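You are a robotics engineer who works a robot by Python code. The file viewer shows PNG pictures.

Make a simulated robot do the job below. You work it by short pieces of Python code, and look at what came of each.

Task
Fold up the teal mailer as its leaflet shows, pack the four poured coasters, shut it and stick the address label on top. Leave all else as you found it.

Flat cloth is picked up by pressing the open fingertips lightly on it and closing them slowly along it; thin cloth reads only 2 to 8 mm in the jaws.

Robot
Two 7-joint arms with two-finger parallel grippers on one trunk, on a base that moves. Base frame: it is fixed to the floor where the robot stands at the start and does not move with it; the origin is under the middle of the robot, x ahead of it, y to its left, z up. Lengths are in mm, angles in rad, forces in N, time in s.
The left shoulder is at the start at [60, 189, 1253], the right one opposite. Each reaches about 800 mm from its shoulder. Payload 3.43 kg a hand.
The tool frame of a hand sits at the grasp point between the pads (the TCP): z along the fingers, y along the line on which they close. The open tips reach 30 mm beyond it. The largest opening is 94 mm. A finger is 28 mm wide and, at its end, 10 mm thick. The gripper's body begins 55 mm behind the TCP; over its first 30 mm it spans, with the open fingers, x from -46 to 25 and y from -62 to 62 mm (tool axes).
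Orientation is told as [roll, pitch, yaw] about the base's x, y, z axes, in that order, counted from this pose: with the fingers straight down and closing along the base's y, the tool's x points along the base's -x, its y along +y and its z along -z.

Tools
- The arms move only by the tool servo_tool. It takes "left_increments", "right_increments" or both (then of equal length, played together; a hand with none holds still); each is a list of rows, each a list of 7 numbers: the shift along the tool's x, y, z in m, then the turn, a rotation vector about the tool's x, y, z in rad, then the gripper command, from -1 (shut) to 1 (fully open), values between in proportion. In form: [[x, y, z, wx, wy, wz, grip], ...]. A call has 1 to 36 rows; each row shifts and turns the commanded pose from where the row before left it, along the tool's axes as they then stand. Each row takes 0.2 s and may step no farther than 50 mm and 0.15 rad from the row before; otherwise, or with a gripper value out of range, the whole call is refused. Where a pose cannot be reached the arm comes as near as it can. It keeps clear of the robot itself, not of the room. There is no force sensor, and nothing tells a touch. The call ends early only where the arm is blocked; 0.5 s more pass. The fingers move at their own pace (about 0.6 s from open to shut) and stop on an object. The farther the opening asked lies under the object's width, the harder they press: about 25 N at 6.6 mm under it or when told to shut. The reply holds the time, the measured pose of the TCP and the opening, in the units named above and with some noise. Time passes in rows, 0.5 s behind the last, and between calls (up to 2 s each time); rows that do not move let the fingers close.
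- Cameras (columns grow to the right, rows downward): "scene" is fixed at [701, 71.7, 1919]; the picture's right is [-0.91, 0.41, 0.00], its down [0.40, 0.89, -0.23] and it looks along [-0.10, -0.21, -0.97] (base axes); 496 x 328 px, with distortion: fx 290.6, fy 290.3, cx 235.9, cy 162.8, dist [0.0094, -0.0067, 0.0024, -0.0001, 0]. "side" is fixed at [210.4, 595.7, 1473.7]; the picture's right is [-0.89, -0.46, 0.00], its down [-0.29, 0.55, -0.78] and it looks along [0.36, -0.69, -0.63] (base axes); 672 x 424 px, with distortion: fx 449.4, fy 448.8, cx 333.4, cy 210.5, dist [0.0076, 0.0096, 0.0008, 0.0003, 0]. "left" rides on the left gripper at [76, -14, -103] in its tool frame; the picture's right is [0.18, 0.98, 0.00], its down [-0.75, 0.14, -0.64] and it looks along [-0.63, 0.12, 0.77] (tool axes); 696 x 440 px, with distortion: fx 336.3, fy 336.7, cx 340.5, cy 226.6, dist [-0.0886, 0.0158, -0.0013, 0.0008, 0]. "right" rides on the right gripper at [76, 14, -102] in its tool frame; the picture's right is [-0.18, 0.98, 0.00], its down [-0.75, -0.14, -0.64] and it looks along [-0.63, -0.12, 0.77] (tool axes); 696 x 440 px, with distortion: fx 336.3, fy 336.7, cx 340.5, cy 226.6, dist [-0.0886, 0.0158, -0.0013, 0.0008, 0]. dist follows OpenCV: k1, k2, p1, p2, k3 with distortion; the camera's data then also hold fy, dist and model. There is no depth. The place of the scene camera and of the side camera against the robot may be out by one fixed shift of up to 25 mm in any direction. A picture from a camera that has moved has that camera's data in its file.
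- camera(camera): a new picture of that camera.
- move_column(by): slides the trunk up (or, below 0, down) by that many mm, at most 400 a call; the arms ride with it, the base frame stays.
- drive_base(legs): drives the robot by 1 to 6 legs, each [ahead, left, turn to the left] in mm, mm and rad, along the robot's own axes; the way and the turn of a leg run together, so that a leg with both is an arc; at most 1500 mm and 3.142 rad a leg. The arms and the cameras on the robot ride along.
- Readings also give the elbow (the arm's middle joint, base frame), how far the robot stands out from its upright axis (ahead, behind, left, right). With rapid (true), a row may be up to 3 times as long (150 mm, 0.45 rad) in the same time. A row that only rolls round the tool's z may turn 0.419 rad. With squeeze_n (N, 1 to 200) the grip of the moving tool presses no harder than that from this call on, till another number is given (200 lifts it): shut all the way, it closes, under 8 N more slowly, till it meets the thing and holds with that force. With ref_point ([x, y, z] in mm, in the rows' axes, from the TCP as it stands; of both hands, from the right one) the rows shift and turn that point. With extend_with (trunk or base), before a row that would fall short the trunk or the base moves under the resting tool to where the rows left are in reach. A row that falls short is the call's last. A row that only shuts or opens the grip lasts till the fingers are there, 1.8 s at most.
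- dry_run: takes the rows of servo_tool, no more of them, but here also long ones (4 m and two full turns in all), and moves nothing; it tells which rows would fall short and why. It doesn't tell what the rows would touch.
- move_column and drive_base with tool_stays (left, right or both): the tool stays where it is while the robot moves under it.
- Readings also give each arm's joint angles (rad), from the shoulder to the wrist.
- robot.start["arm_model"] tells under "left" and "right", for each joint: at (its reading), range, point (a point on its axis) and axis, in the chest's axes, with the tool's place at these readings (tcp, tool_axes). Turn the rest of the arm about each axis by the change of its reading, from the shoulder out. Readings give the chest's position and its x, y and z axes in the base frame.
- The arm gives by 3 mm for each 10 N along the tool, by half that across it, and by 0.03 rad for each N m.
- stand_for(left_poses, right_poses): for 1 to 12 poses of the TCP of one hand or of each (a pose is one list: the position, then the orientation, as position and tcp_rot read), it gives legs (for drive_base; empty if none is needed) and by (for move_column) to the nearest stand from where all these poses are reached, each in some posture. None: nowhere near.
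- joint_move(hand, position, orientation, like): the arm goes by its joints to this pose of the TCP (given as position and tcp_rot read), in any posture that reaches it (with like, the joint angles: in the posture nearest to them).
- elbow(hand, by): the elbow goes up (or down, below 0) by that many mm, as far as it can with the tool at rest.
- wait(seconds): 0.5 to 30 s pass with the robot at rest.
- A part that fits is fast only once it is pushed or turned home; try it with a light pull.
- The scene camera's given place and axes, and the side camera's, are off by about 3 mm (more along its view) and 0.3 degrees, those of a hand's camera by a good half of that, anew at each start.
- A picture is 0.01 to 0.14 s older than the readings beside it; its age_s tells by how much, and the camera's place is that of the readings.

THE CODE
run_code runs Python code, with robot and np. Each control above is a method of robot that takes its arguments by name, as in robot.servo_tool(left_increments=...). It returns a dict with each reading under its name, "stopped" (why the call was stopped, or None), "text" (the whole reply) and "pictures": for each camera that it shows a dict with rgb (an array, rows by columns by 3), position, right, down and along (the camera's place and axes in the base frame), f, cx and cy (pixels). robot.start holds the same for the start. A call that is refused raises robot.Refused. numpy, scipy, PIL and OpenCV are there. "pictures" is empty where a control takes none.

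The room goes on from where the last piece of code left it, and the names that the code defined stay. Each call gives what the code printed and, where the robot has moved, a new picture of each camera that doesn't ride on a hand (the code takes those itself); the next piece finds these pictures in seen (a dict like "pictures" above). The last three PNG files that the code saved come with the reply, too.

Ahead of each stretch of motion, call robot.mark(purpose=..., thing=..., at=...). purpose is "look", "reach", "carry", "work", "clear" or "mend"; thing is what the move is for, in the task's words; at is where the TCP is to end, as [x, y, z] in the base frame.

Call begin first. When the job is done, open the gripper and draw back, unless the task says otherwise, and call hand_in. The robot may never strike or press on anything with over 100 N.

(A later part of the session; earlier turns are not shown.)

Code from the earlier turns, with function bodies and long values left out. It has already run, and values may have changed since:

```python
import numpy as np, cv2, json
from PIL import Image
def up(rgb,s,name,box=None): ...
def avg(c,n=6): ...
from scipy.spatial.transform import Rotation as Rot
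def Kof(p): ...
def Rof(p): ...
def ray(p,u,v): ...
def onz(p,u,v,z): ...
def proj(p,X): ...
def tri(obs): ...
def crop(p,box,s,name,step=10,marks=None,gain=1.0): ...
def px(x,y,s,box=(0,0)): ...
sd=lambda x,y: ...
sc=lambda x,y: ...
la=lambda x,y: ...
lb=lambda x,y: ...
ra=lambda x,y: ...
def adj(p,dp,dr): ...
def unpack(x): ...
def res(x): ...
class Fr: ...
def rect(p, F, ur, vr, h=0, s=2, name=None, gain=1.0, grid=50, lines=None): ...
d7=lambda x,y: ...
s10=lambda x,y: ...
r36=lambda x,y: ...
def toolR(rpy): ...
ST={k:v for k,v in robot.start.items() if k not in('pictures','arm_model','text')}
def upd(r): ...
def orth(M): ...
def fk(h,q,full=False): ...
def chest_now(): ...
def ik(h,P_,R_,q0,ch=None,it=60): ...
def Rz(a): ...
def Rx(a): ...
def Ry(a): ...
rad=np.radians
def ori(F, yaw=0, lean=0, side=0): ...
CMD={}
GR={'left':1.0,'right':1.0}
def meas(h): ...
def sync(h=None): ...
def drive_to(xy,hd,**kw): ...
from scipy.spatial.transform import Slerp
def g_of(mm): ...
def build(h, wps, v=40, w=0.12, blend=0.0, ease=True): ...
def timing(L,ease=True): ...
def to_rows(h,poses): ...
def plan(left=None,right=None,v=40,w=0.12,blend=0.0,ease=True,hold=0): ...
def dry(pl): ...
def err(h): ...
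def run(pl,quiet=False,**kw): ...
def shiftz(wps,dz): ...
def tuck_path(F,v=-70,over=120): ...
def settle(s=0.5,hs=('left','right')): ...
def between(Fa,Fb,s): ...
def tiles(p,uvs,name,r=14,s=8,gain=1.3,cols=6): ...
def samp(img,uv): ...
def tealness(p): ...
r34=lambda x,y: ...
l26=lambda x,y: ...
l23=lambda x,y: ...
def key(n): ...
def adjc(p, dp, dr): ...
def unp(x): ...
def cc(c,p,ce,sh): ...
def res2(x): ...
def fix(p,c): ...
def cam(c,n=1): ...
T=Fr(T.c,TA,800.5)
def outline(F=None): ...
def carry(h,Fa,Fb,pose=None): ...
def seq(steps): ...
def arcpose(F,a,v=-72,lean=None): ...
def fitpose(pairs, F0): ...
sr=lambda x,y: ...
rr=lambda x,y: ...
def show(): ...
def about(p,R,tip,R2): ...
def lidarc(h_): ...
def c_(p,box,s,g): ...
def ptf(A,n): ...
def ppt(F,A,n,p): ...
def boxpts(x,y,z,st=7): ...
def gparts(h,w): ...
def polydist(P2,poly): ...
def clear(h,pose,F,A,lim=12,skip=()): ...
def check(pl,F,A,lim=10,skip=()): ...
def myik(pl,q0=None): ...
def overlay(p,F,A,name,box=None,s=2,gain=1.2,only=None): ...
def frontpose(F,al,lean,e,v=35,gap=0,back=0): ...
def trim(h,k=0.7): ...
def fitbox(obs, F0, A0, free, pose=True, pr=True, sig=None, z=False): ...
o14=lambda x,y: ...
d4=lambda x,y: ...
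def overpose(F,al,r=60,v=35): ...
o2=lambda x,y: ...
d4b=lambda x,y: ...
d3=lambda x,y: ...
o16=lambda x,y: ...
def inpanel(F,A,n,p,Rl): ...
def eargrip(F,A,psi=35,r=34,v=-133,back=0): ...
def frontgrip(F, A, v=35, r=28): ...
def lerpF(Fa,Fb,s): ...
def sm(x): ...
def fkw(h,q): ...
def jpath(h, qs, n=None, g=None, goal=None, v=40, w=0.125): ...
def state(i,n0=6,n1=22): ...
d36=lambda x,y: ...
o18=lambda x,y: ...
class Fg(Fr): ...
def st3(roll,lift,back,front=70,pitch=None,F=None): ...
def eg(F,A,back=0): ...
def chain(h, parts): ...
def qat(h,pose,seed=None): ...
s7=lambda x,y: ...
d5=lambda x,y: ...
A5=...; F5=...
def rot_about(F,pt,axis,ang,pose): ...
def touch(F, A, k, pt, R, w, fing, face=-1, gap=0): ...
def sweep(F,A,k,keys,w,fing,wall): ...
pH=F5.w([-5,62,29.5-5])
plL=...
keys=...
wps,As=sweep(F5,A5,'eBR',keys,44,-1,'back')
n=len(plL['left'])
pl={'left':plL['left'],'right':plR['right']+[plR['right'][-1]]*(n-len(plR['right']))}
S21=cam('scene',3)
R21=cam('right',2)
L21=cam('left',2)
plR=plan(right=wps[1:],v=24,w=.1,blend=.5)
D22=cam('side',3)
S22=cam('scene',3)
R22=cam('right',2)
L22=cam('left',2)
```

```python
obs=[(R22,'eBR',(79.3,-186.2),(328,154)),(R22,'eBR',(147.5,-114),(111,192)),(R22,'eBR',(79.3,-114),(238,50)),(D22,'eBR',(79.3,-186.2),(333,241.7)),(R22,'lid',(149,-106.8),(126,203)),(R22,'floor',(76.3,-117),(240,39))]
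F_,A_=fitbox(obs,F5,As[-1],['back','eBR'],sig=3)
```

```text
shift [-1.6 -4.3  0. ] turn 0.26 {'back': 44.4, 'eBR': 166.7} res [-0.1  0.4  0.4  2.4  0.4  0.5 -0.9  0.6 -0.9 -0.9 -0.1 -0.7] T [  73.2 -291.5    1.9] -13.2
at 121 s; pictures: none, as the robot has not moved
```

```python
A6=dict(A5);A6['eBR']=85
kb=[(172,44,30,50,ori(F5,90,9,39),0),(140,52,24,52,ori(F5,90,6,41),0),(100,59,22,58,ori(F5,90,2,42),0)]
wb,_=sweep(F5,A5,'eBR',kb,44,-1,'back')
print('extra push',F5.l(wb[0][0])-F5.l(CMD['right'][0]))
def tipat(F,t,R): return F.w(t)-R[:,2]*29.5
R1=ori(F5,90,0,38)
kf=[(-31,83,34,50,ori(F5,90,0,34),9),(0,85,32,50,ori(F5,90,0,34),0),(30,86,30,50,ori(F5,90,0,34),0),(60,86,28,50,ori(F5,90,0,34),0),(90,83,26,50,ori(F5,90,0,34),0),(120,77,26,50,ori(F5,90,0,33),0),(148,73,27,50,ori(F5,90,0,32),0),(173,70,28,50,ori(F5,90,0,31),0)]
wf,Af=sweep(F5,A6,'eFR',kf,0,0,'front')
q=ST['right_joint angles']
for (p,R),B in zip(wf,Af):
    q=qat('right',(p,R),q);print(B['eFR'],F5.l(p+R[:,2]*29.5),clear('right',(p,R,-1),F5,B,14),q.round(2).tolist())
g44=GR['right']
way=[(*wb[0],g44,8),(*wb[1],g44,26),(*wb[2],g44,26),(tipat(F5,[-22,-160,42],R1),R1,-.5),(tipat(F5,[-95,-208,42],R1),R1,-1),(tipat(F5,[-145,-200,38],R1),wf[0][1],-1),(*wf[0],-1,26)]
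pl=plan(right=way+[(*w_,-1,26) for w_ in wf[1:]],v=40,w=.1,blend=.4);print(len(pl['right']));myik(pl)
for i,ps in enumerate(pl['right']): print(i,F5.l(ps[0]+ps[1][:,2]*29.5),round(ps[2],2),clear('right',ps,F5,A6,10))
```

```text
extra push [ 3.6  0.5 -1.5]
-31 [-126.2 -144.6   28.1] {'f+/eFR': 4.7, 'f-/eFR': -0.8} [-0.01, 1.07, 0.56, 1.94, -0.86, -0.79, -0.61]
0 [ -91.2 -164.    30.8] {'f+/eFR': 7.5, 'f-/eFR': -0.9} [0.1, 1.08, 0.48, 1.91, -1.02, -0.7, -0.52]
30 [ -67.2 -165.3   30.7] {'f+/eFR': 7.9, 'f-/eFR': -0.8} [0.12, 1.11, 0.41, 1.87, -1.12, -0.66, -0.42]
60 [ -43.2 -153.2   30.4] {'f+/eFR': 4.2, 'f-/eFR': -0.8} [0.09, 1.14, 0.35, 1.83, -1.19, -0.63, -0.29]
90 [ -29.8 -127.5   31.9] {'f+/eFR': 0.1, 'f-/eFR': 0.1} [0.01, 1.15, 0.3, 1.79, -1.2, -0.62, -0.18]
120 [ -32.5 -102.2   36.8] {'f+/eFR': -0.7, 'f-/eFR': 4.1} [-0.08, 1.13, 0.3, 1.79, -1.14, -0.6, -0.15]
148 [-47.8 -78.8  36.9] {'f+/eFR': -0.7, 'f-/eFR': 7.4} [-0.18, 1.11, 0.32, 1.8, -1.03, -0.6, -0.17]
173 [-69.3 -65.8  32.4] {'f+/front': 5.8, 'f+/eFR': -0.4, 'f-/eFR': 8.9} [-0.26, 1.1, 0.36, 1.82, -0.9, -0.61, -0.22]
20
right min [-0.26, 1.02, 0.23, 1.54, -1.36, -0.79, -0.77] max [0.32, 1.27, 0.63, 1.97, -0.88, -0.6, -0.05] end [-0.26, 1.09, 0.39, 1.8, -0.91, -0.61, -0.21] maxstep 0.2 bad []
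0 [ 57.1 -64.4  30.2] -0.06 {'f+/eBR': 9.4, 'f-/back': 2.3, 'f-/eBR': -0.5, 'body/eBR': 5.4}
1 [ 39.4 -74.1  38. ] -0.06 {'f-/eBR': -0.7}
2 [ 23.9 -92.5  43.8] -0.06 {'f-/eBR': -0.8}
3 [   9.8 -114.6   47.5] -0.06 {'f-/eBR': -0.6}
4 [ -11.7 -145.3   44.1] -0.36 {}
5 [ -39.6 -171.5   42. ] -0.62 {}
6 [ -71.7 -192.7   42. ] -0.84 {}
7 [-105.4 -206.2   40.8] -1.0 {}
8 [-138.9 -200.1   37. ] -1.0 {}
9 [-137.6 -179.3   33.4] -1.0 {'f-/eFR': 6.7}
10 [-129.9 -155.9   29.8] -1.0 {'f+/eFR': 8.8, 'f-/eFR': -0.1}
11 [-114.8 -150.9   29. ] -1.0 {'f+/eFR': -0.7, 'f-/eFR': -0.9}
12 [ -92.8 -162.1   30.5] -1.0 {'f+/eFR': 0.1, 'f-/eFR': 8.6}
13 [ -68.6 -164.    30.7] -1.0 {}
14 [ -46.6 -153.8   30.5] -1.0 {}
15 [ -33.3 -133.7   31.6] -1.0 {}
16 [ -31.8 -110.3   35.2] -1.0 {}
17 [-41.4 -88.5  36.9] -1.0 {}
18 [-58.8 -72.1  34.6] -1.0 {'f+/front': 9.0}
19 [-69.3 -65.8  32.4] -1.0 {'f+/front': -0.8, 'f+/eFR': 6.8, 'f-/front': 9.9}
at 121 s; pictures: none, as the robot has not moved
```

```python
p0=(CMD['right'][0]+F5.R@np.array([4.2,.5,-2.5]),CMD['right'][1],g44)
way=[(*wb[1],g44,28),(*wb[2],g44,28),(tipat(F5,[-22,-160,42],R1),R1,-.5),(tipat(F5,[-95,-208,42],R1),R1,-1),(tipat(F5,[-146,-200,38],R1),wf[0][1],-1),(tipat(F5,[-136,-168,32],wf[0][1]),wf[0][1],-1,30)]
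ps=chain('right',[lambda:[p0,p0],lambda:plan(right=way+[(*w_,-1,26) for w_ in wf[1:]],v=40,w=.1,blend=.4)['right']])
pl={'right':ps};myik(pl)
for i,ps_ in enumerate(ps[6:15]): print(i+6,F5.l(ps_[0]+ps_[1][:,2]*29.5),clear('right',ps_,F5,A6,10))
robot.mark(purpose='work',thing='right ears of the mailer',at=wf[-1][0].tolist())
run(pl);settle()
D23=cam('side',3);S23=cam('scene',3);R23=cam('right',2);L23=cam('left',2)
overlay(S23,F5,Af[-1],'b.png',box=(180,90,380,310),s=4)
overlay(D23,F5,Af[-1],'a.png',box=(180,100,480,330),s=4)
Image.fromarray(np.hstack([overlay(L23,F5,Af[-1],None,s=1.2),overlay(R23,F5,Af[-1],None,s=1.2)])).save('c.png')
```

```text
right min [-0.26, 1.03, 0.22, 1.53, -1.36, -0.77, -0.76] max [0.32, 1.28, 0.63, 1.97, -0.91, -0.6, -0.04] end [-0.26, 1.09, 0.39, 1.8, -0.91, -0.61, -0.21] maxstep 0.2 bad []
6 [ -32.7 -166.9   42. ] {}
7 [ -65.4 -188.5   42. ] {}
8 [ -99.  -205.7   41.3] {}
9 [-135.8 -202.1   37.7] {}
10 [-139.6 -180.2   33.7] {'f-/eFR': 8.4}
11 [-121.7 -166.7   31.6] {'f+/eFR': 1.0, 'f-/eFR': -0.6}
12 [ -96.4 -164.6   31. ] {'f+/eFR': -0.1, 'f-/eFR': 6.9}
13 [ -71.1 -164.4   30.7] {}
14 [ -48.2 -155.1   30.5] {}
left err [ 3.9 -1.1  6.3] [ 1.3 -1.8  2. ] open 58.7 q [-0.18, 1.33, 0.04, 1.5, 0.02, 0.26, -1.63]
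right err [ 1.1 -0.9  1.9] [ 2.1 -0.1 -2. ] open 0.0 q [-0.26, 1.06, 0.43, 1.77, -0.92, -0.6, -0.19]
 settled left err [ 3.9 -1.2  6.3] [ 1.3 -1.8  2. ] open 58.7
 settled right err [ 1.  -1.1  1.9] [ 2.1 -0.1 -2. ] open 0.0
at 126 s; pictures: scene, side, b.png, a.png, c.png
```

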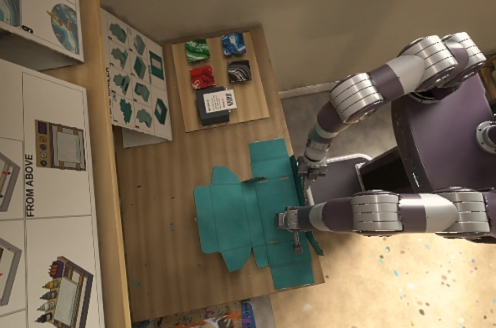

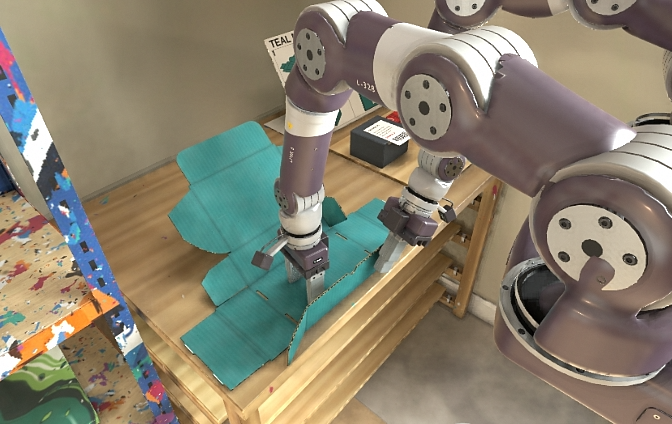

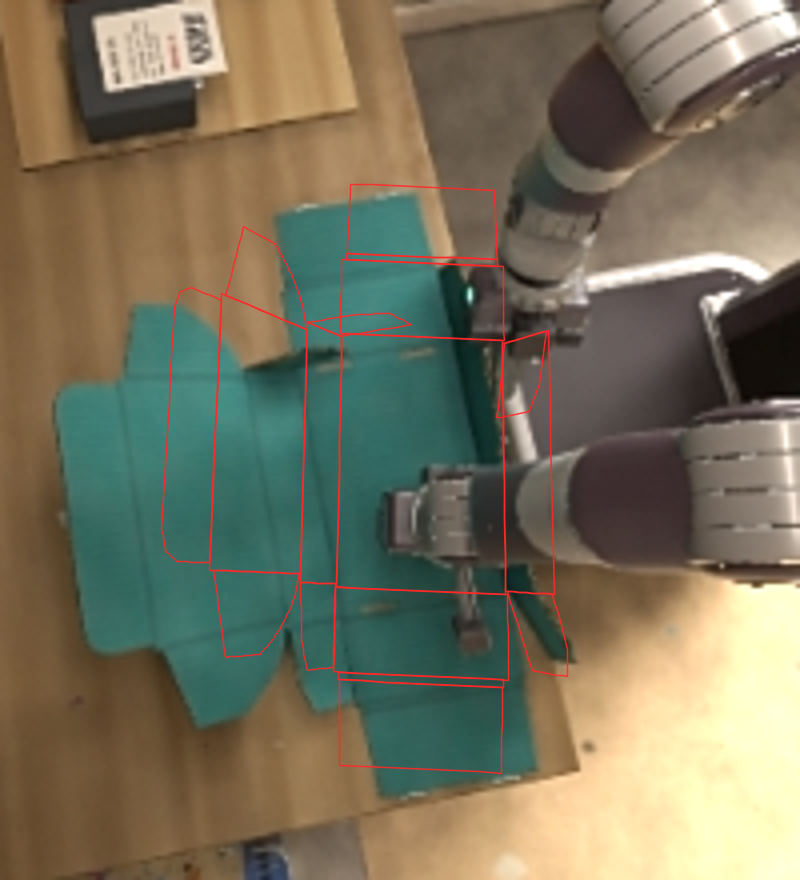

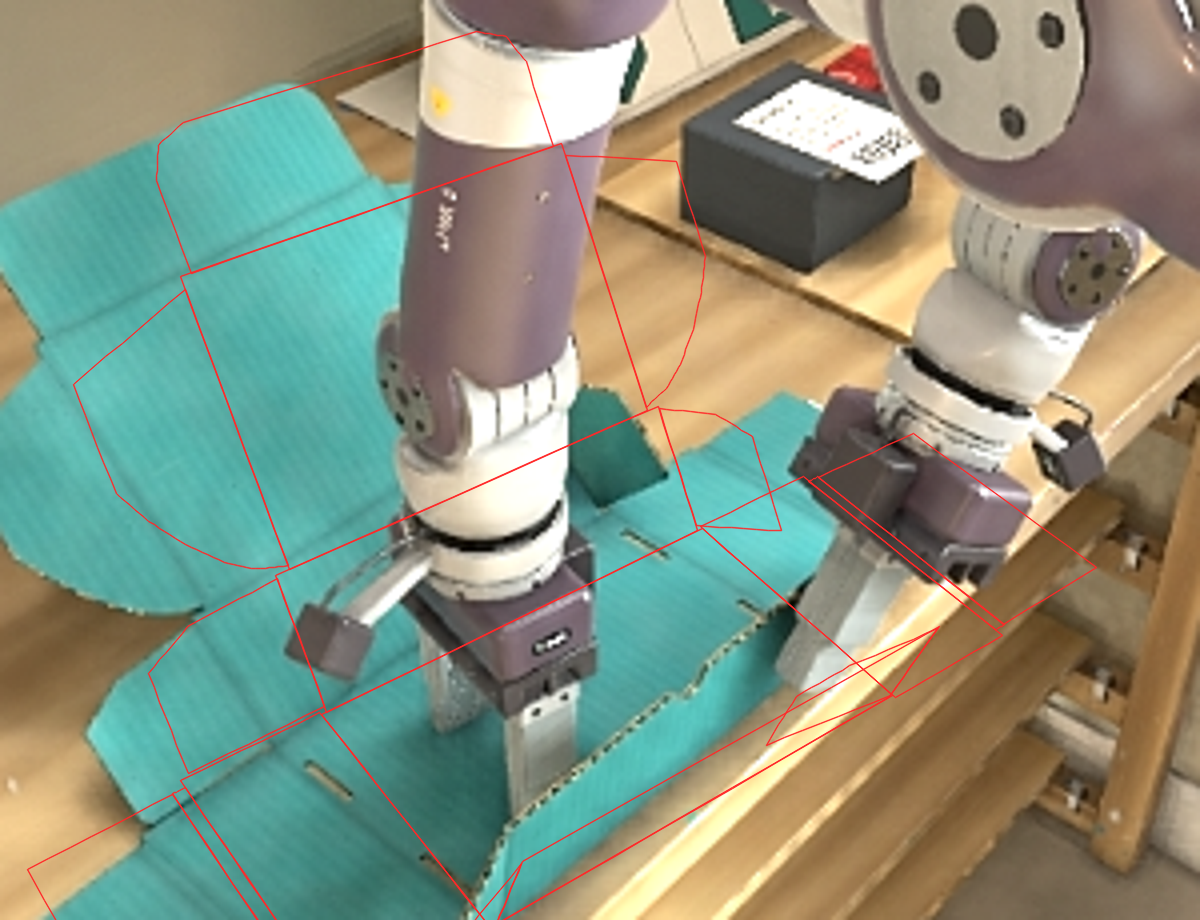

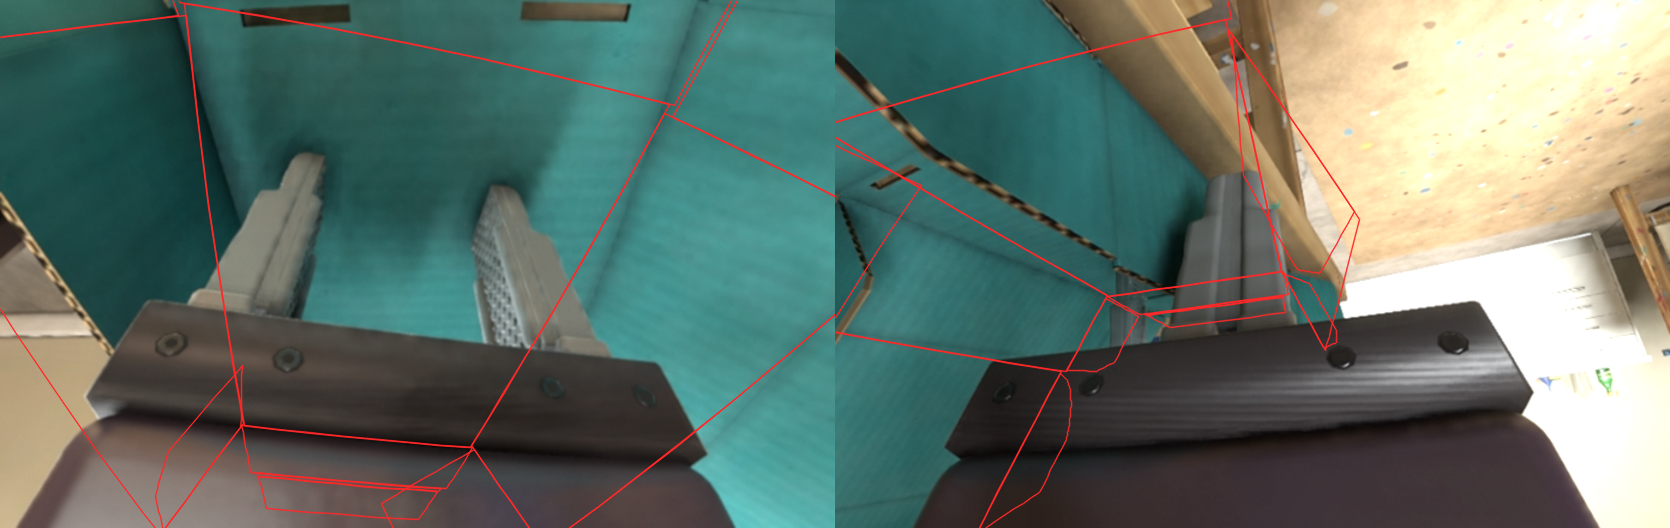

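```python
crop(S23,(185,125,335,295),7,'a.png',gain=1.3)
crop(D23,(160,110,440,400),4,'b.png',gain=1.05)
crop(R23,(0,0,696,440),2,'c.png',gain=1.4,step=20)
```

```text
at 126 s; pictures: a.png, b.png, c.png
```

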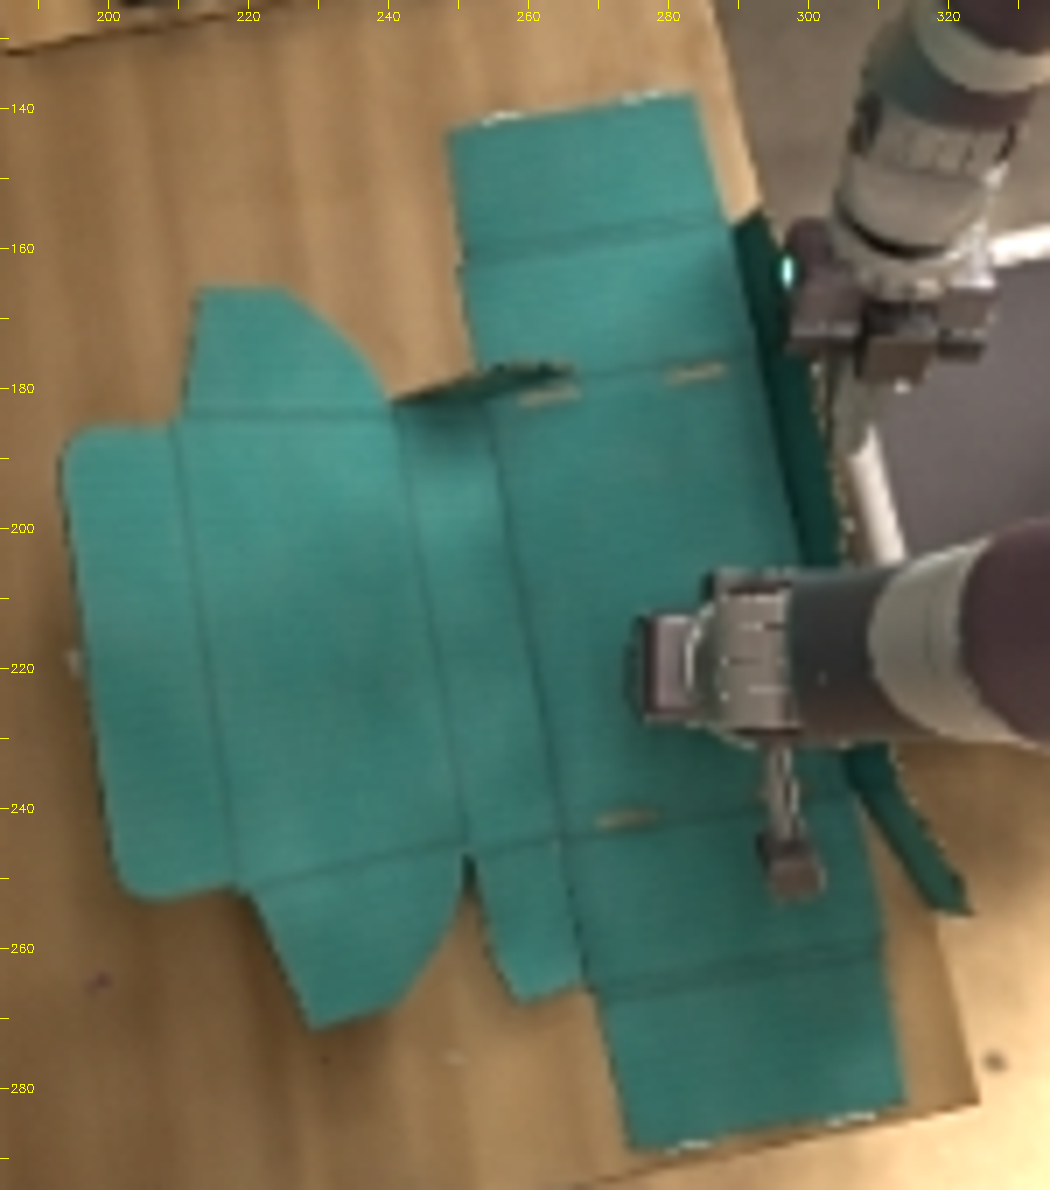

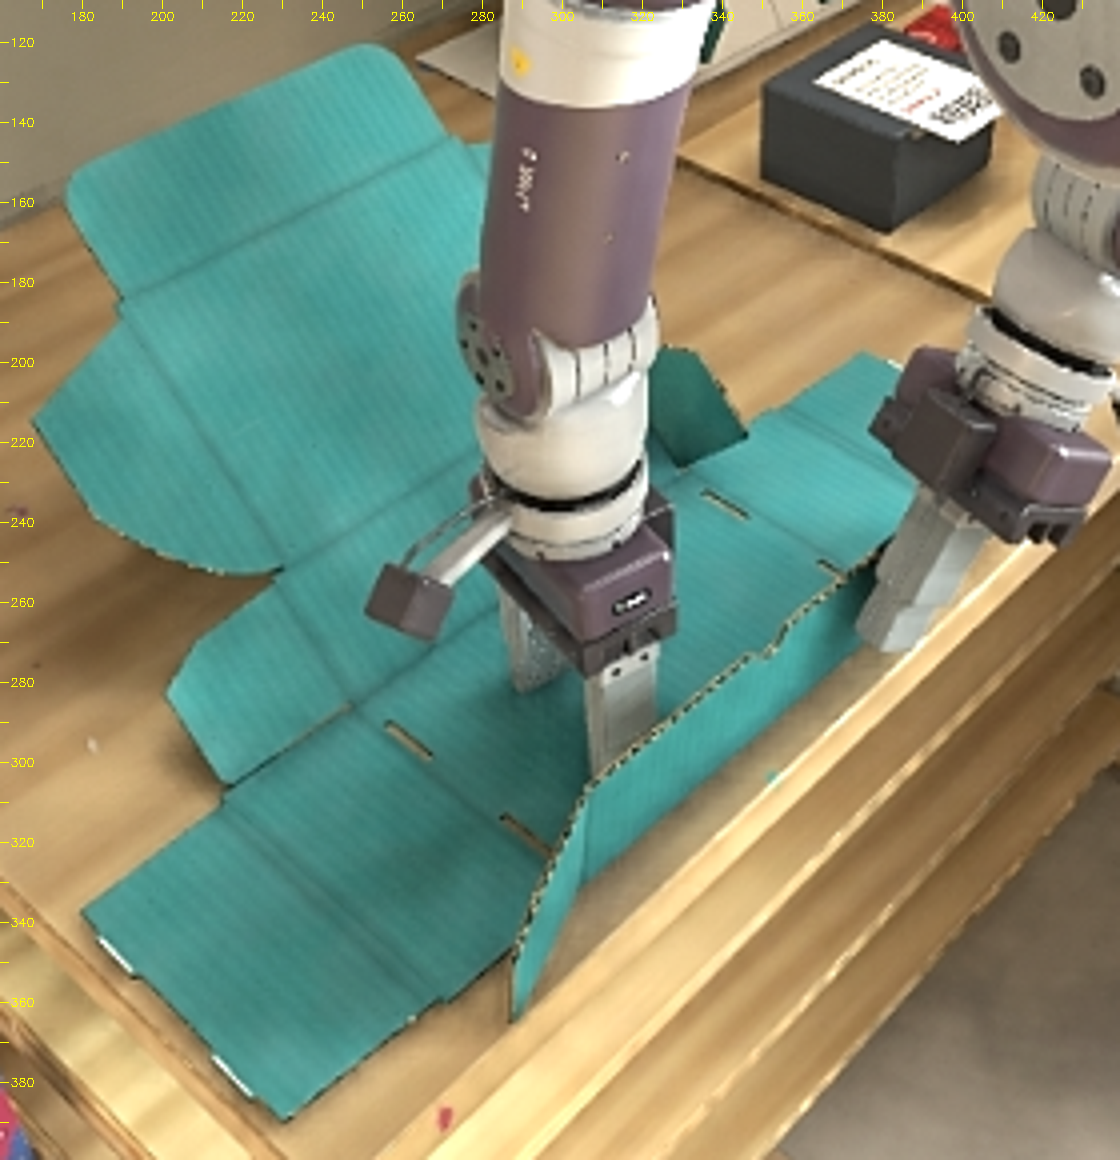

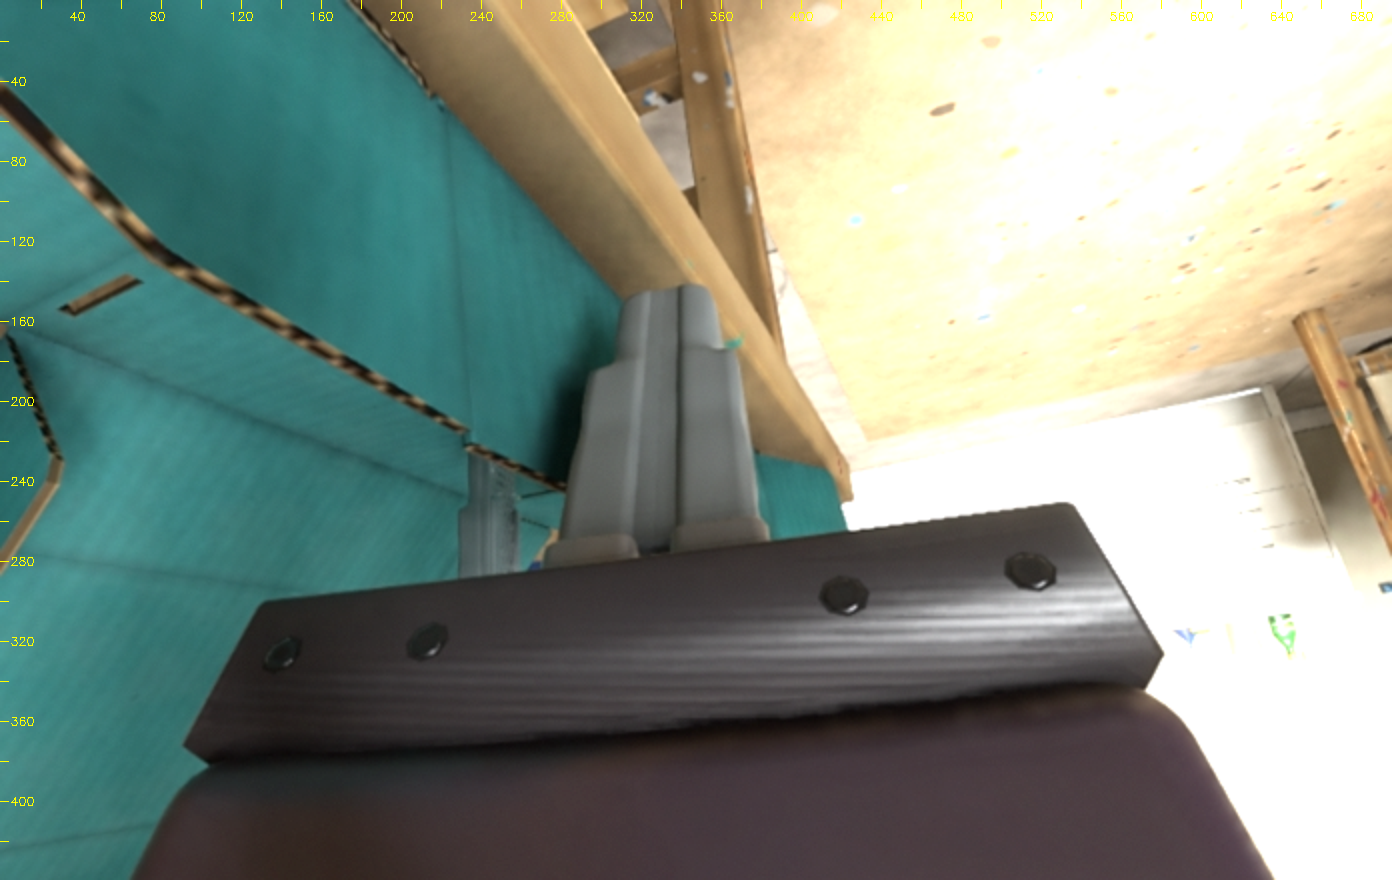

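```python
b=(185,125);s=7;bd=(160,110)
obs=[(S23,'iR',(70.5,-267.7),px(446,131,s,b)),(S23,'iR',(-70.5,-267.7),px(694,90,s,b)),(S23,'iL',(70.5,267.7),px(634,1153,s,b)),(S23,'iL',(-70.5,267.7),px(906,1101,s,b)),
(D23,'iL',(70.5,267.7),px(82,913,4,bd)),(D23,'iL',(-70.5,267.7),px(288,1118,4,bd)),(D23,'iR',(70.5,-267.7),px(862,351,4,bd)),
(S23,'dL',(268,170.3),px(313,1030,s,b)),(S23,'dR',(268,-170.3),px(199,289,s,b)),(D23,'dL',(268,170.3),px(34,424,4,bd)),(D23,'tuck',(297.3,101.5),px(124,300,4,bd)),(D23,'tuck',(297.3,-101.5),px(448,138,4,bd)),
(S23,'lid',(149,106.8),px(466,851,s,b)),(D23,'lid',(149,106.8),px(284,568,4,bd)),(D23,'eBL',(131.2,186.2),px(166,692,4,bd)),(D23,'eBL',(79.3,186.2),px(226,783,4,bd)),
(D23,'eBR',(79.3,-186.2),px(747,436,4,bd)),(D23,'eBR',(131.2,-186.2),px(692,352,4,bd)),(S23,'eBR',(79.3,-186.2),px(570,374,s,b)),(R23,'eBR',(131.2,-186.2),(30,229)),
(D23,'front',(-149.7,114),px(583,790,4,bd)),(D23,'eFL',(-79.3,186.2),px(514,1022,4,bd)),(S23,'eFL',(-131.2,186.2),px(970,912,s,b)),(R23,'front',(-149.7,-114),(234,222)),(R23,'eFR',(-143.7,-161.7),(78,123)),(R23,'eFR',(-79.3,-114),(219,51))]
F0=Fr(F5.w([15,20,0])[:2],F5.th+rad(11),F5.c[2]);A0=dict(A6,back=47,eFR=0)
F6,A6=fitbox(obs,F0,A0,['back','lid','eBR','eBL','front','eFL','eFR','dL','dR'])
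overlay(S23,F6,A6,'b.png',box=(180,90,380,310),s=4);overlay(D23,F6,A6,'a.png',box=(160,100,460,400),s=3.5)
Image.fromarray(np.hstack([overlay(L23,F6,A6,None,s=1.2),overlay(R23,F6,A6,None,s=1.2)])).save('c.png')
for h in CMD:
    p,R=meas(h);print(h,'tip',F6.l(p+R[:,2]*29.5),clear(h,(p,R,GR[h]),F6,A6,12))
```

```text
shift [ 3.3 -4.6  0. ] turn 0.61 {'back': 53.5, 'lid': -13.5, 'eBR': 104.3, 'eBL': -6.5, 'front': 82.6, 'eFL': -22.6, 'eFR': -1.8, 'dL': -3.2, 'dR': -6.5} res [ 0.5  0.2  0.4  0.6 -0.4 -0.3  0.4  0.3  0.1 -0.  -0.7  1.3  1.1  0.9 -0.1 -0.2  0.1  0.1  0.1 -0.1  1.5  0.6  1.4  0.9  2.8 -1.7  3.2 -0.5  0.4 -0.4 -0.6  0.9 -2.5  9.4  0.2  8.1  4.5  4.5 -0.5
 89.9  1.9 -0.4 -0.5  1.4  1.1  0.7  0.2  5.5 -0.2 -0.4 -0.6  9.3] T [  98.1 -276.4    1.9] -1.8
left tip [-10.2  49.8   1.3] {'f+/floor': 1.3, 'f+/table': 3.2, 'f-/floor': 1.2, 'f-/table': 3.1}
right tip [-101.7  -63.2   34.2] {'f-/front': 1.3}
at 126 s; pictures: b.png, a.png, c.png
```

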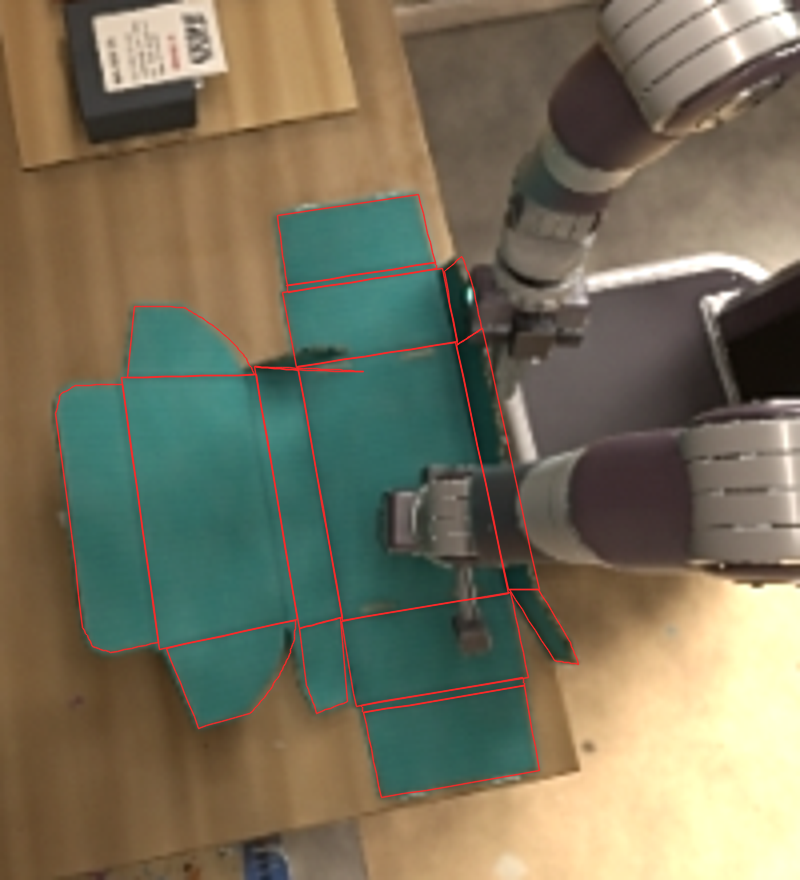

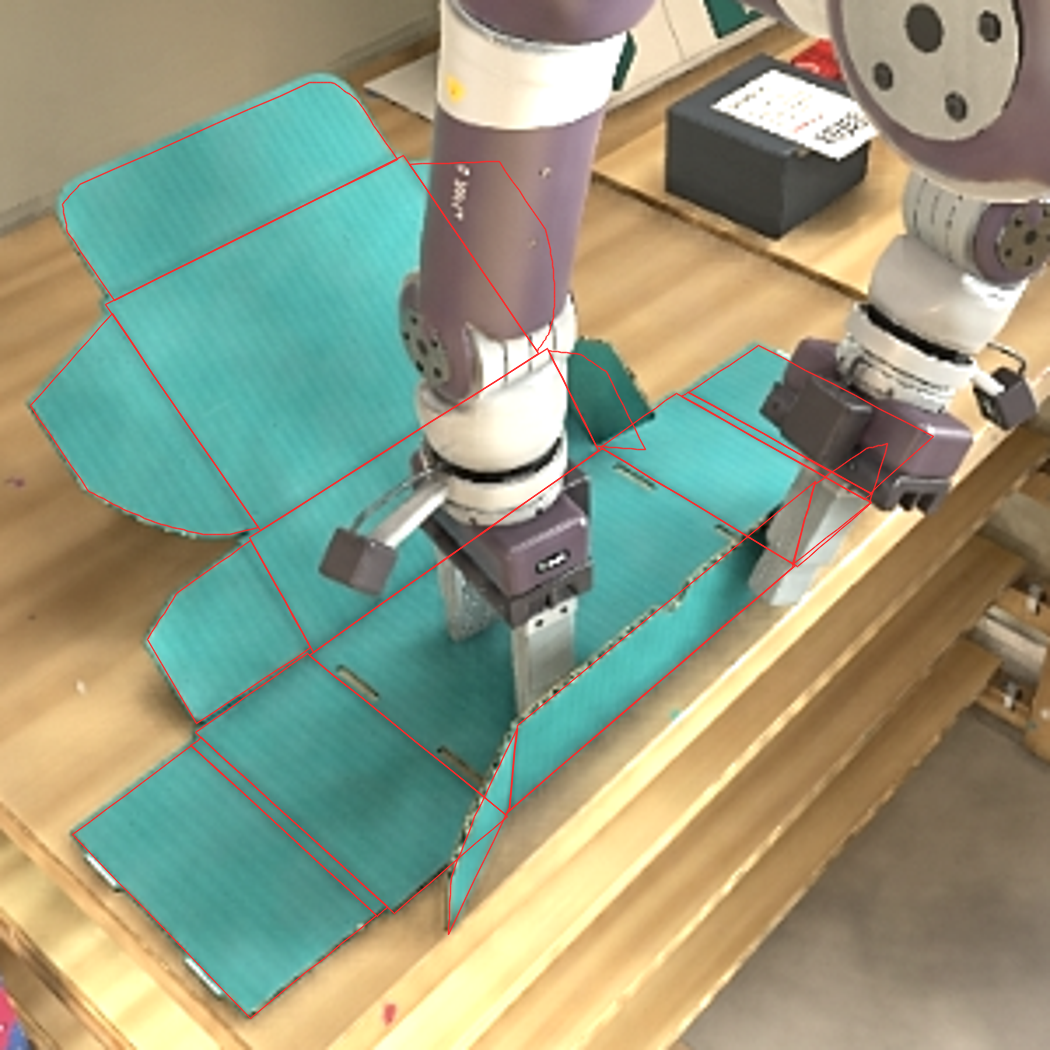

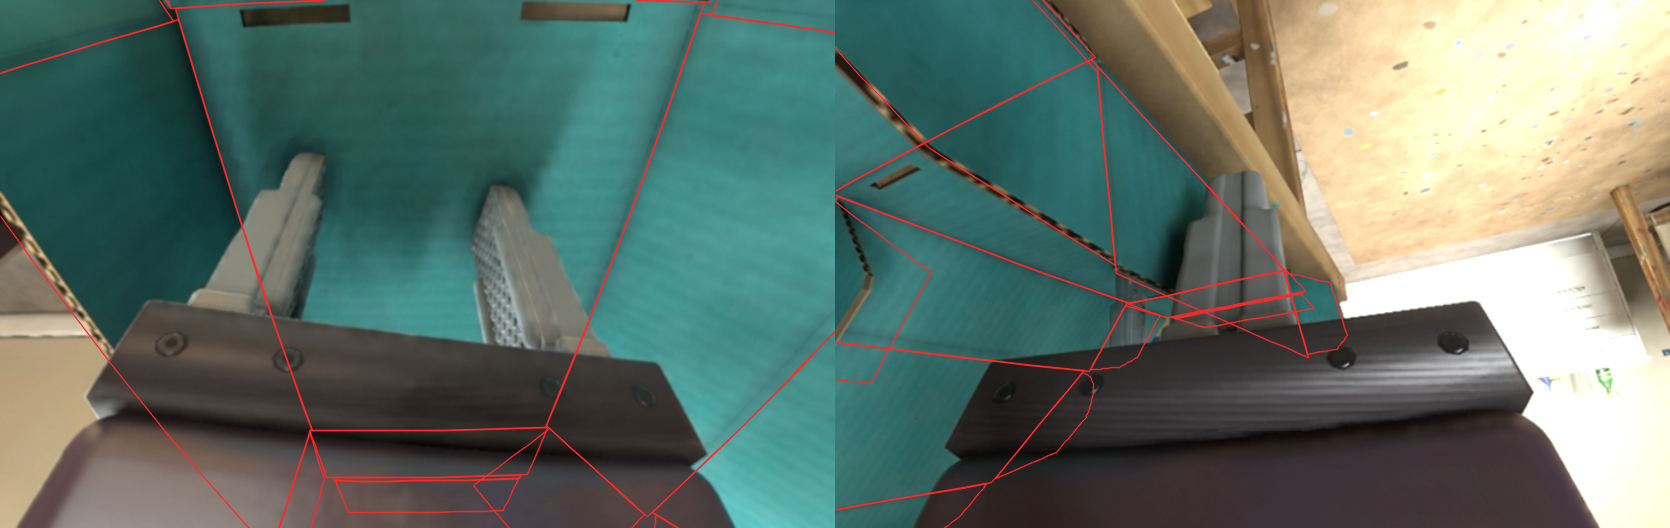

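```python
obs[19]=(R23,'eBR',(79.3,-186.2),(30,229))
F6,A6=fitbox(obs,F0,A0,['back','lid','eBR','eBL','front','eFL','eFR','dL','dR'])
overlay(D23,F6,A6,'a.png',box=(160,100,460,400),s=3.5)
crop(L23,(130,0,600,120),3,'b.png',gain=1.3)
for h in CMD:
    p,R=meas(h);print(h,'tip',F6.l(p+R[:,2]*29.5),clear(h,(p,R,GR[h]),F6,A6,12))
for k,pt in [('iR',(-70.5,-267.7)),('floor',(-76.3,-117)),('floor',(-76.3,117)),('iL',(-70.5,267.7)),('iL',(70.5,267.7))]: print(k,pt,T.l(ppt(F6,A6,k,pt)))
```

```text
shift [ 3.6 -4.6  0. ] turn 0.61 {'back': 47.4, 'lid': -5.1, 'eBR': 88.9, 'eBL': -3.1, 'front': 82.4, 'eFL': -22.7, 'eFR': -1.8, 'dL': 0.2, 'dR': -2.3} res [ 0.4  0.2  0.4  0.6 -0.4 -0.3  0.3  0.3  0.  -0.1 -0.8  1.2  1.   0.9 -0.3 -0.  -0.  -0.1 -0.4 -0.9  0.8  0.4  0.6  0.7  0.9 -1.4  1.5 -0.1 -0.  -0.   0.   1.3  2.4  1.5  3.7  0.9  2.7 -0.9 -0.1
  2.   1.9 -0.3 -0.5  1.4  1.1  0.7  0.2  5.4 -0.2 -0.4 -1.2  9.6] T [  98.4 -276.4    1.9] -1.8
left tip [-10.5  49.7   1.3] {'f+/floor': 1.3, 'f+/table': 3.2, 'f-/floor': 1.2, 'f-/table': 3.1}
right tip [-102.   -63.3   34.2] {'f-/front': 1.3}
iR (-70.5, -267.7) [  19.3 -541.7    1.9]
floor (-76.3, -117) [  18.3 -390.9    1.9]
floor (-76.3, 117) [  25.9 -157.     1.9]
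iL (-70.5, 267.7) [36.5 -6.6  1.9]
iL (70.5, 267.7) [177.4 -11.1   1.9]
at 126 s; pictures: a.png, b.png
```

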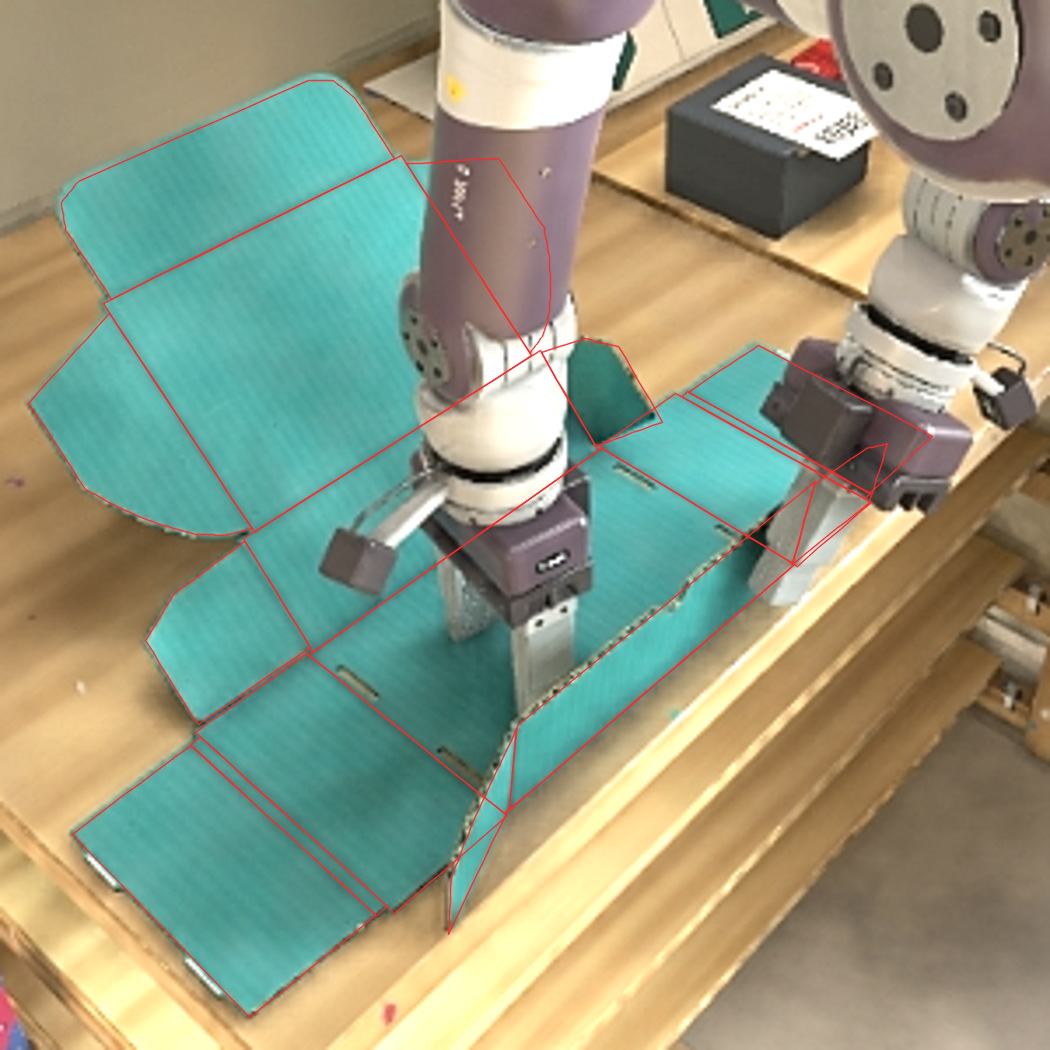

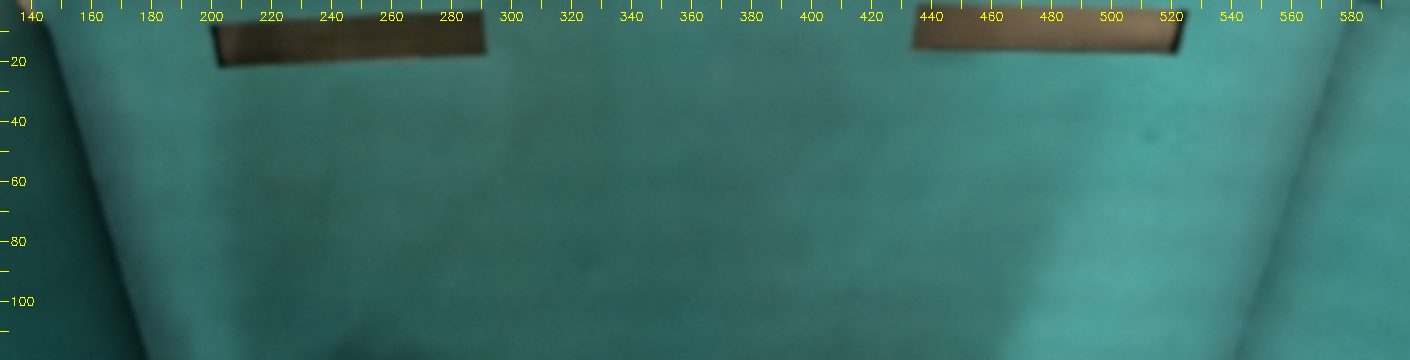

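```python
R23=cam('right',8)
crop(R23,(150,0,260,80),10,'a.png',gain=2.0)
im=overlay(R23,F6,A6,'b.png',box=(150,0,260,80),s=10,gain=2.0)
print(F6.l(R23['position']))
```

```text
[-145.1 -191.2  108.2]
at 126 s; pictures: a.png, b.png
```

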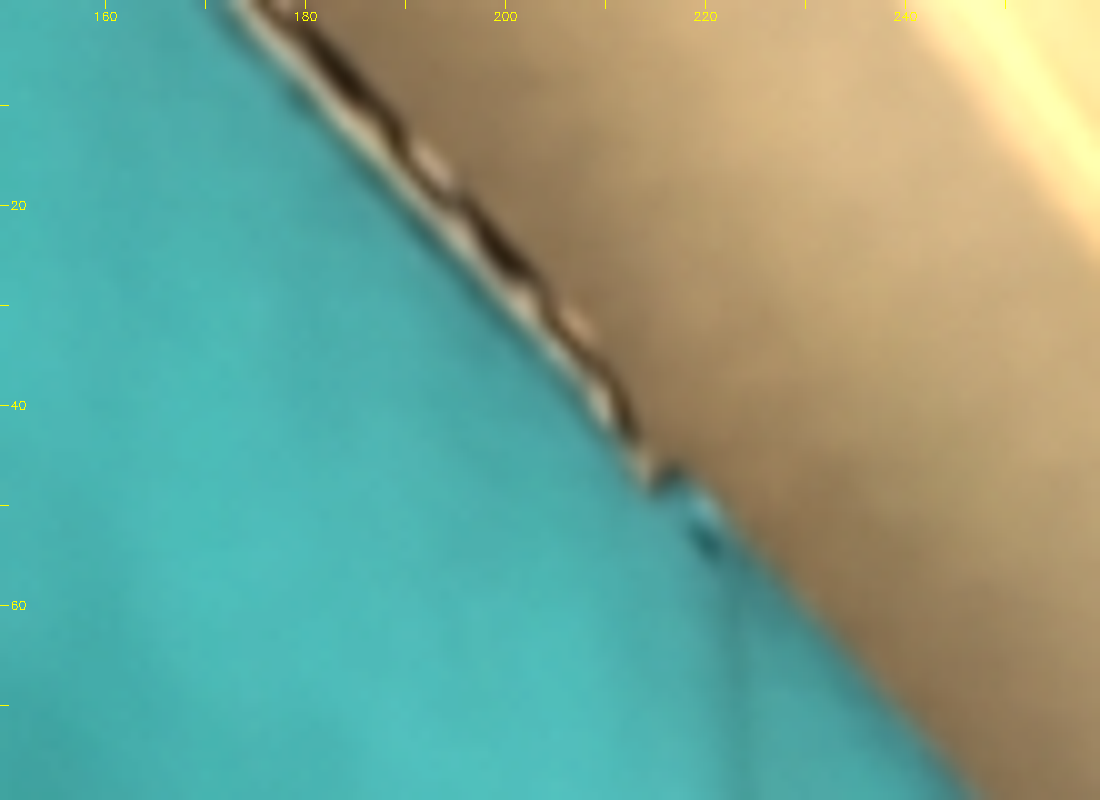

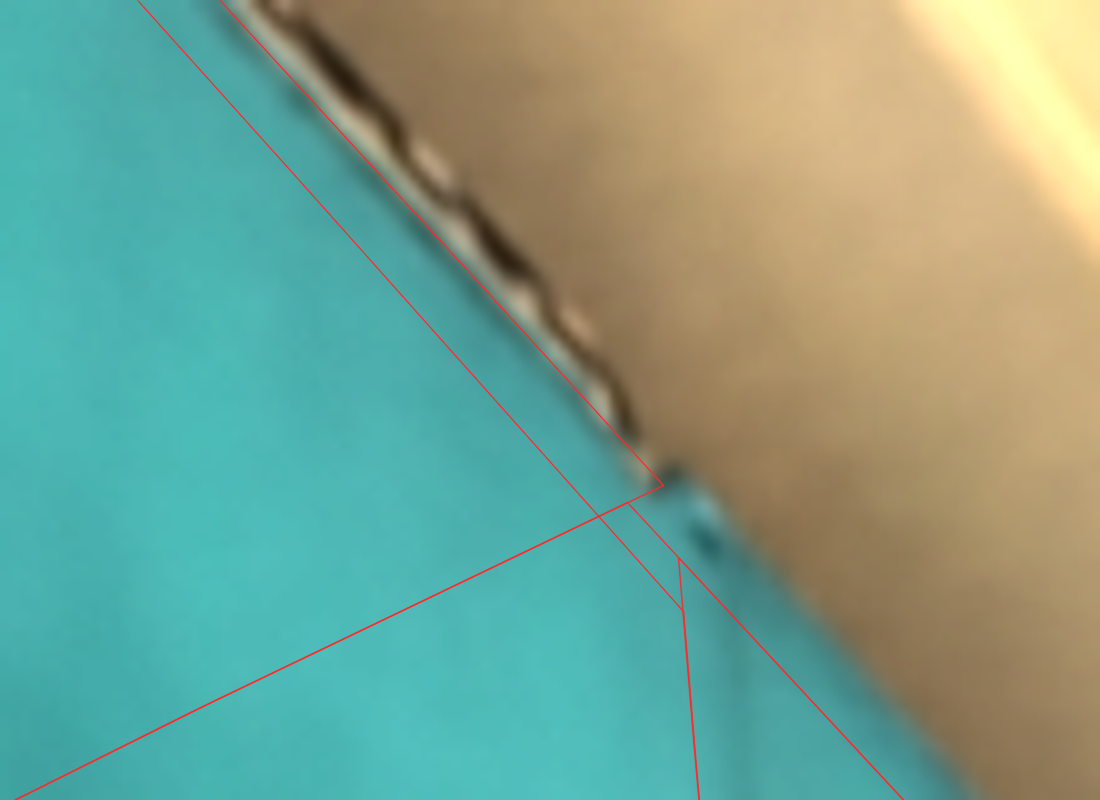

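```python
def touch2(F,A,k,pt,R,w,fing,face=-1,gap=0,soft=2.5):
    Rk,tk=ptf(A,k);n=F.R@Rk[:,2]*face;P0=ppt(F,A,k,[pt[0],pt[1],-1.9 if face<0 else 0])
    ys=(fing*w/2,fing*(w/2+10)) if fing else (-w/2-10,w/2+10)
    C=np.array([[x,y,29.5] for x in(-13.5,13.5) for y in ys])@R.T;s=-C@n;wg=np.exp((s-s.max())/soft);c=wg@C/wg.sum()
    return P0-c+n*(s.max()+c@n+gap)
def sweep(F,A,k,keys,w,fing,wall):
    sgn=1 if k[1]=='B' else -1;sv=1 if k[2]=='L' else -1;out=[];As=[]
    for th,wa,r,d,R,gap in keys:
        B=dict(A);B[k]=th;B[wall]=wa;out.append((touch2(F,B,k,(sgn*(76.3+r),sv*(114+d)),R,w,fing,gap=gap),R));As.append(B)
    return out,As
A6['eBR']=91
kf=[(-2,82.5,16,54,ori(F6,90,24,14),7),(25,80,18,51,ori(F6,90,22,18),0),(50,78,18,52,ori(F6,90,18,22),0),(75,76,18,54,ori(F6,90,12,24),0),(100,75,18,55,ori(F6,90,6,25),0),(125,74,19,56,ori(F6,90,1,24),0),(150,73,21,57,ori(F6,90,-2,22),0),(173,72,23,56,ori(F6,90,-3,21),0)]
wf,Af=sweep(F6,A6,'eFR',kf,0,0,'front')
q=ST['right_joint angles']
for (p,R),B in zip(wf,Af):
    q=qat('right',(p,R),q);print(B['eFR'],F6.l(p+R[:,2]*29.5),clear('right',(p,R,-1),F6,B,10),q.round(2).tolist())
Rm=Slerp([0,1],Rot.from_matrix([CMD['right'][1],wf[0][1]]))(.6).as_matrix()
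pl=plan(right=[(tipat(F6,[-112,-125,24],Rm),Rm),(tipat(F6,[-106,-166,15],wf[0][1]),wf[0][1]),(*wf[0],-1,20)]+[(*w_,-1,22) for w_ in wf[1:3]],v=36,w=.1,blend=.4);myik(pl)
for i,ps_ in enumerate(pl['right']): print(i,F6.l(ps_[0]+ps_[1][:,2]*29.5),clear('right',ps_,F6,A6,10))
```

```text
-2 [ -98.2 -166.5   10.5] {'f-/eFR': 7.1} [-0.18, 0.95, 0.77, 1.75, -0.18, -0.8, -1.16]
25 [ -69.2 -172.6   13.5] {'f+/eFR': 8.2, 'f+/oR': 5.6, 'f+/sR': 8.8, 'f+/table': 7.5, 'f-/eFR': -0.1, 'f-/oR': 9.2} [-0.07, 0.97, 0.7, 1.7, -0.4, -0.69, -1.05]
50 [ -51.6 -160.4   17.8] {'f+/eFR': 5.2, 'f+/oR': 9.7, 'f-/eFR': -0.3} [-0.04, 1.0, 0.6, 1.67, -0.64, -0.58, -0.82]
75 [ -36.6 -142.3   23.3] {'f+/eFR': 1.4, 'f-/eFR': -0.4} [-0.06, 1.07, 0.43, 1.66, -0.97, -0.47, -0.47]
100 [ -21.3 -119.5   26.5] {'f+/eFR': -0.3, 'f-/eFR': 1.8} [-0.1, 1.2, 0.18, 1.65, -1.41, -0.42, 0.01]
125 [-26.5 -95.9  25.9] {'f+/eFR': -0.2, 'f-/eFR': 5.4} [-0.16, 1.28, 0.05, 1.65, -1.71, -0.41, 0.36]
150 [-43.5 -77.6  23.8] {'f+/eFR': -0.1, 'f-/eFR': 8.0} [-0.23, 1.29, 0.02, 1.67, -1.81, -0.39, 0.52]
173 [-65.1 -58.7  24. ] {'f+/front': 7.2, 'f+/eFR': 0.1, 'f-/eFR': 9.4} [-0.3, 1.27, 0.04, 1.71, -1.73, -0.36, 0.49]
right min [-0.25, 0.93, 0.48, 1.68, -0.82, -0.8, -1.15] max [-0.04, 1.03, 0.75, 1.8, -0.19, -0.59, -0.31] end [-0.04, 1.01, 0.58, 1.68, -0.64, -0.59, -0.83] maxstep 0.22 bad []
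0 [-104.8  -72.8   30.8] {'f-/front': 5.6}
1 [-107.7  -93.6   27.9] {}
2 [-110.5 -114.3   25.3] {}
3 [-110.6 -134.9   21.7] {}
4 [-107.6 -155.3   17.3] {}
5 [ -97.7 -166.9   11.8] {'f-/eFR': 6.5}
6 [ -78.1 -170.7   12.6] {'f+/eFR': -0.9, 'f+/oR': 8.1, 'f+/table': 6.7, 'f-/eFR': -0.9, 'f-/oR': 8.5}
7 [ -60.  -166.2   15.7] {'f+/eFR': -0.7, 'f+/oR': 7.7, 'f+/table': 9.6, 'f-/eFR': 9.6}
8 [ -51.6 -160.4   17.8] {'f+/eFR': 4.7, 'f+/oR': 9.7}
at 126 s; pictures: none, as the robot has not moved
```

```python
robot.mark(purpose='mend',thing='front-right ear of the mailer',at=wf[2][0].tolist())
run(pl)
D24=cam('side',2);S24=cam('scene',2);R24=cam('right',2);L24=cam('left',2)
overlay(S24,F6,Af[2],'b.png',box=(180,100,380,310),s=4)
Image.fromarray(np.hstack([overlay(L24,F6,Af[2],None,s=1.2),overlay(R24,F6,Af[2],None,s=1.2)])).save('c.png')
```

```text
left err [ 3.8 -1.2  6.3] [ 1.3 -1.8  2. ] open 58.7 q [-0.18, 1.35, 0.04, 1.5, 0.02, 0.26, -1.63]
right err [-0.6  0.7  1.1] [1.  3.7 2.3] open 0.0 q [-0.05, 1.04, 0.54, 1.69, -0.63, -0.59, -0.83]
at 128 s; pictures: scene, side, b.png, c.png
```

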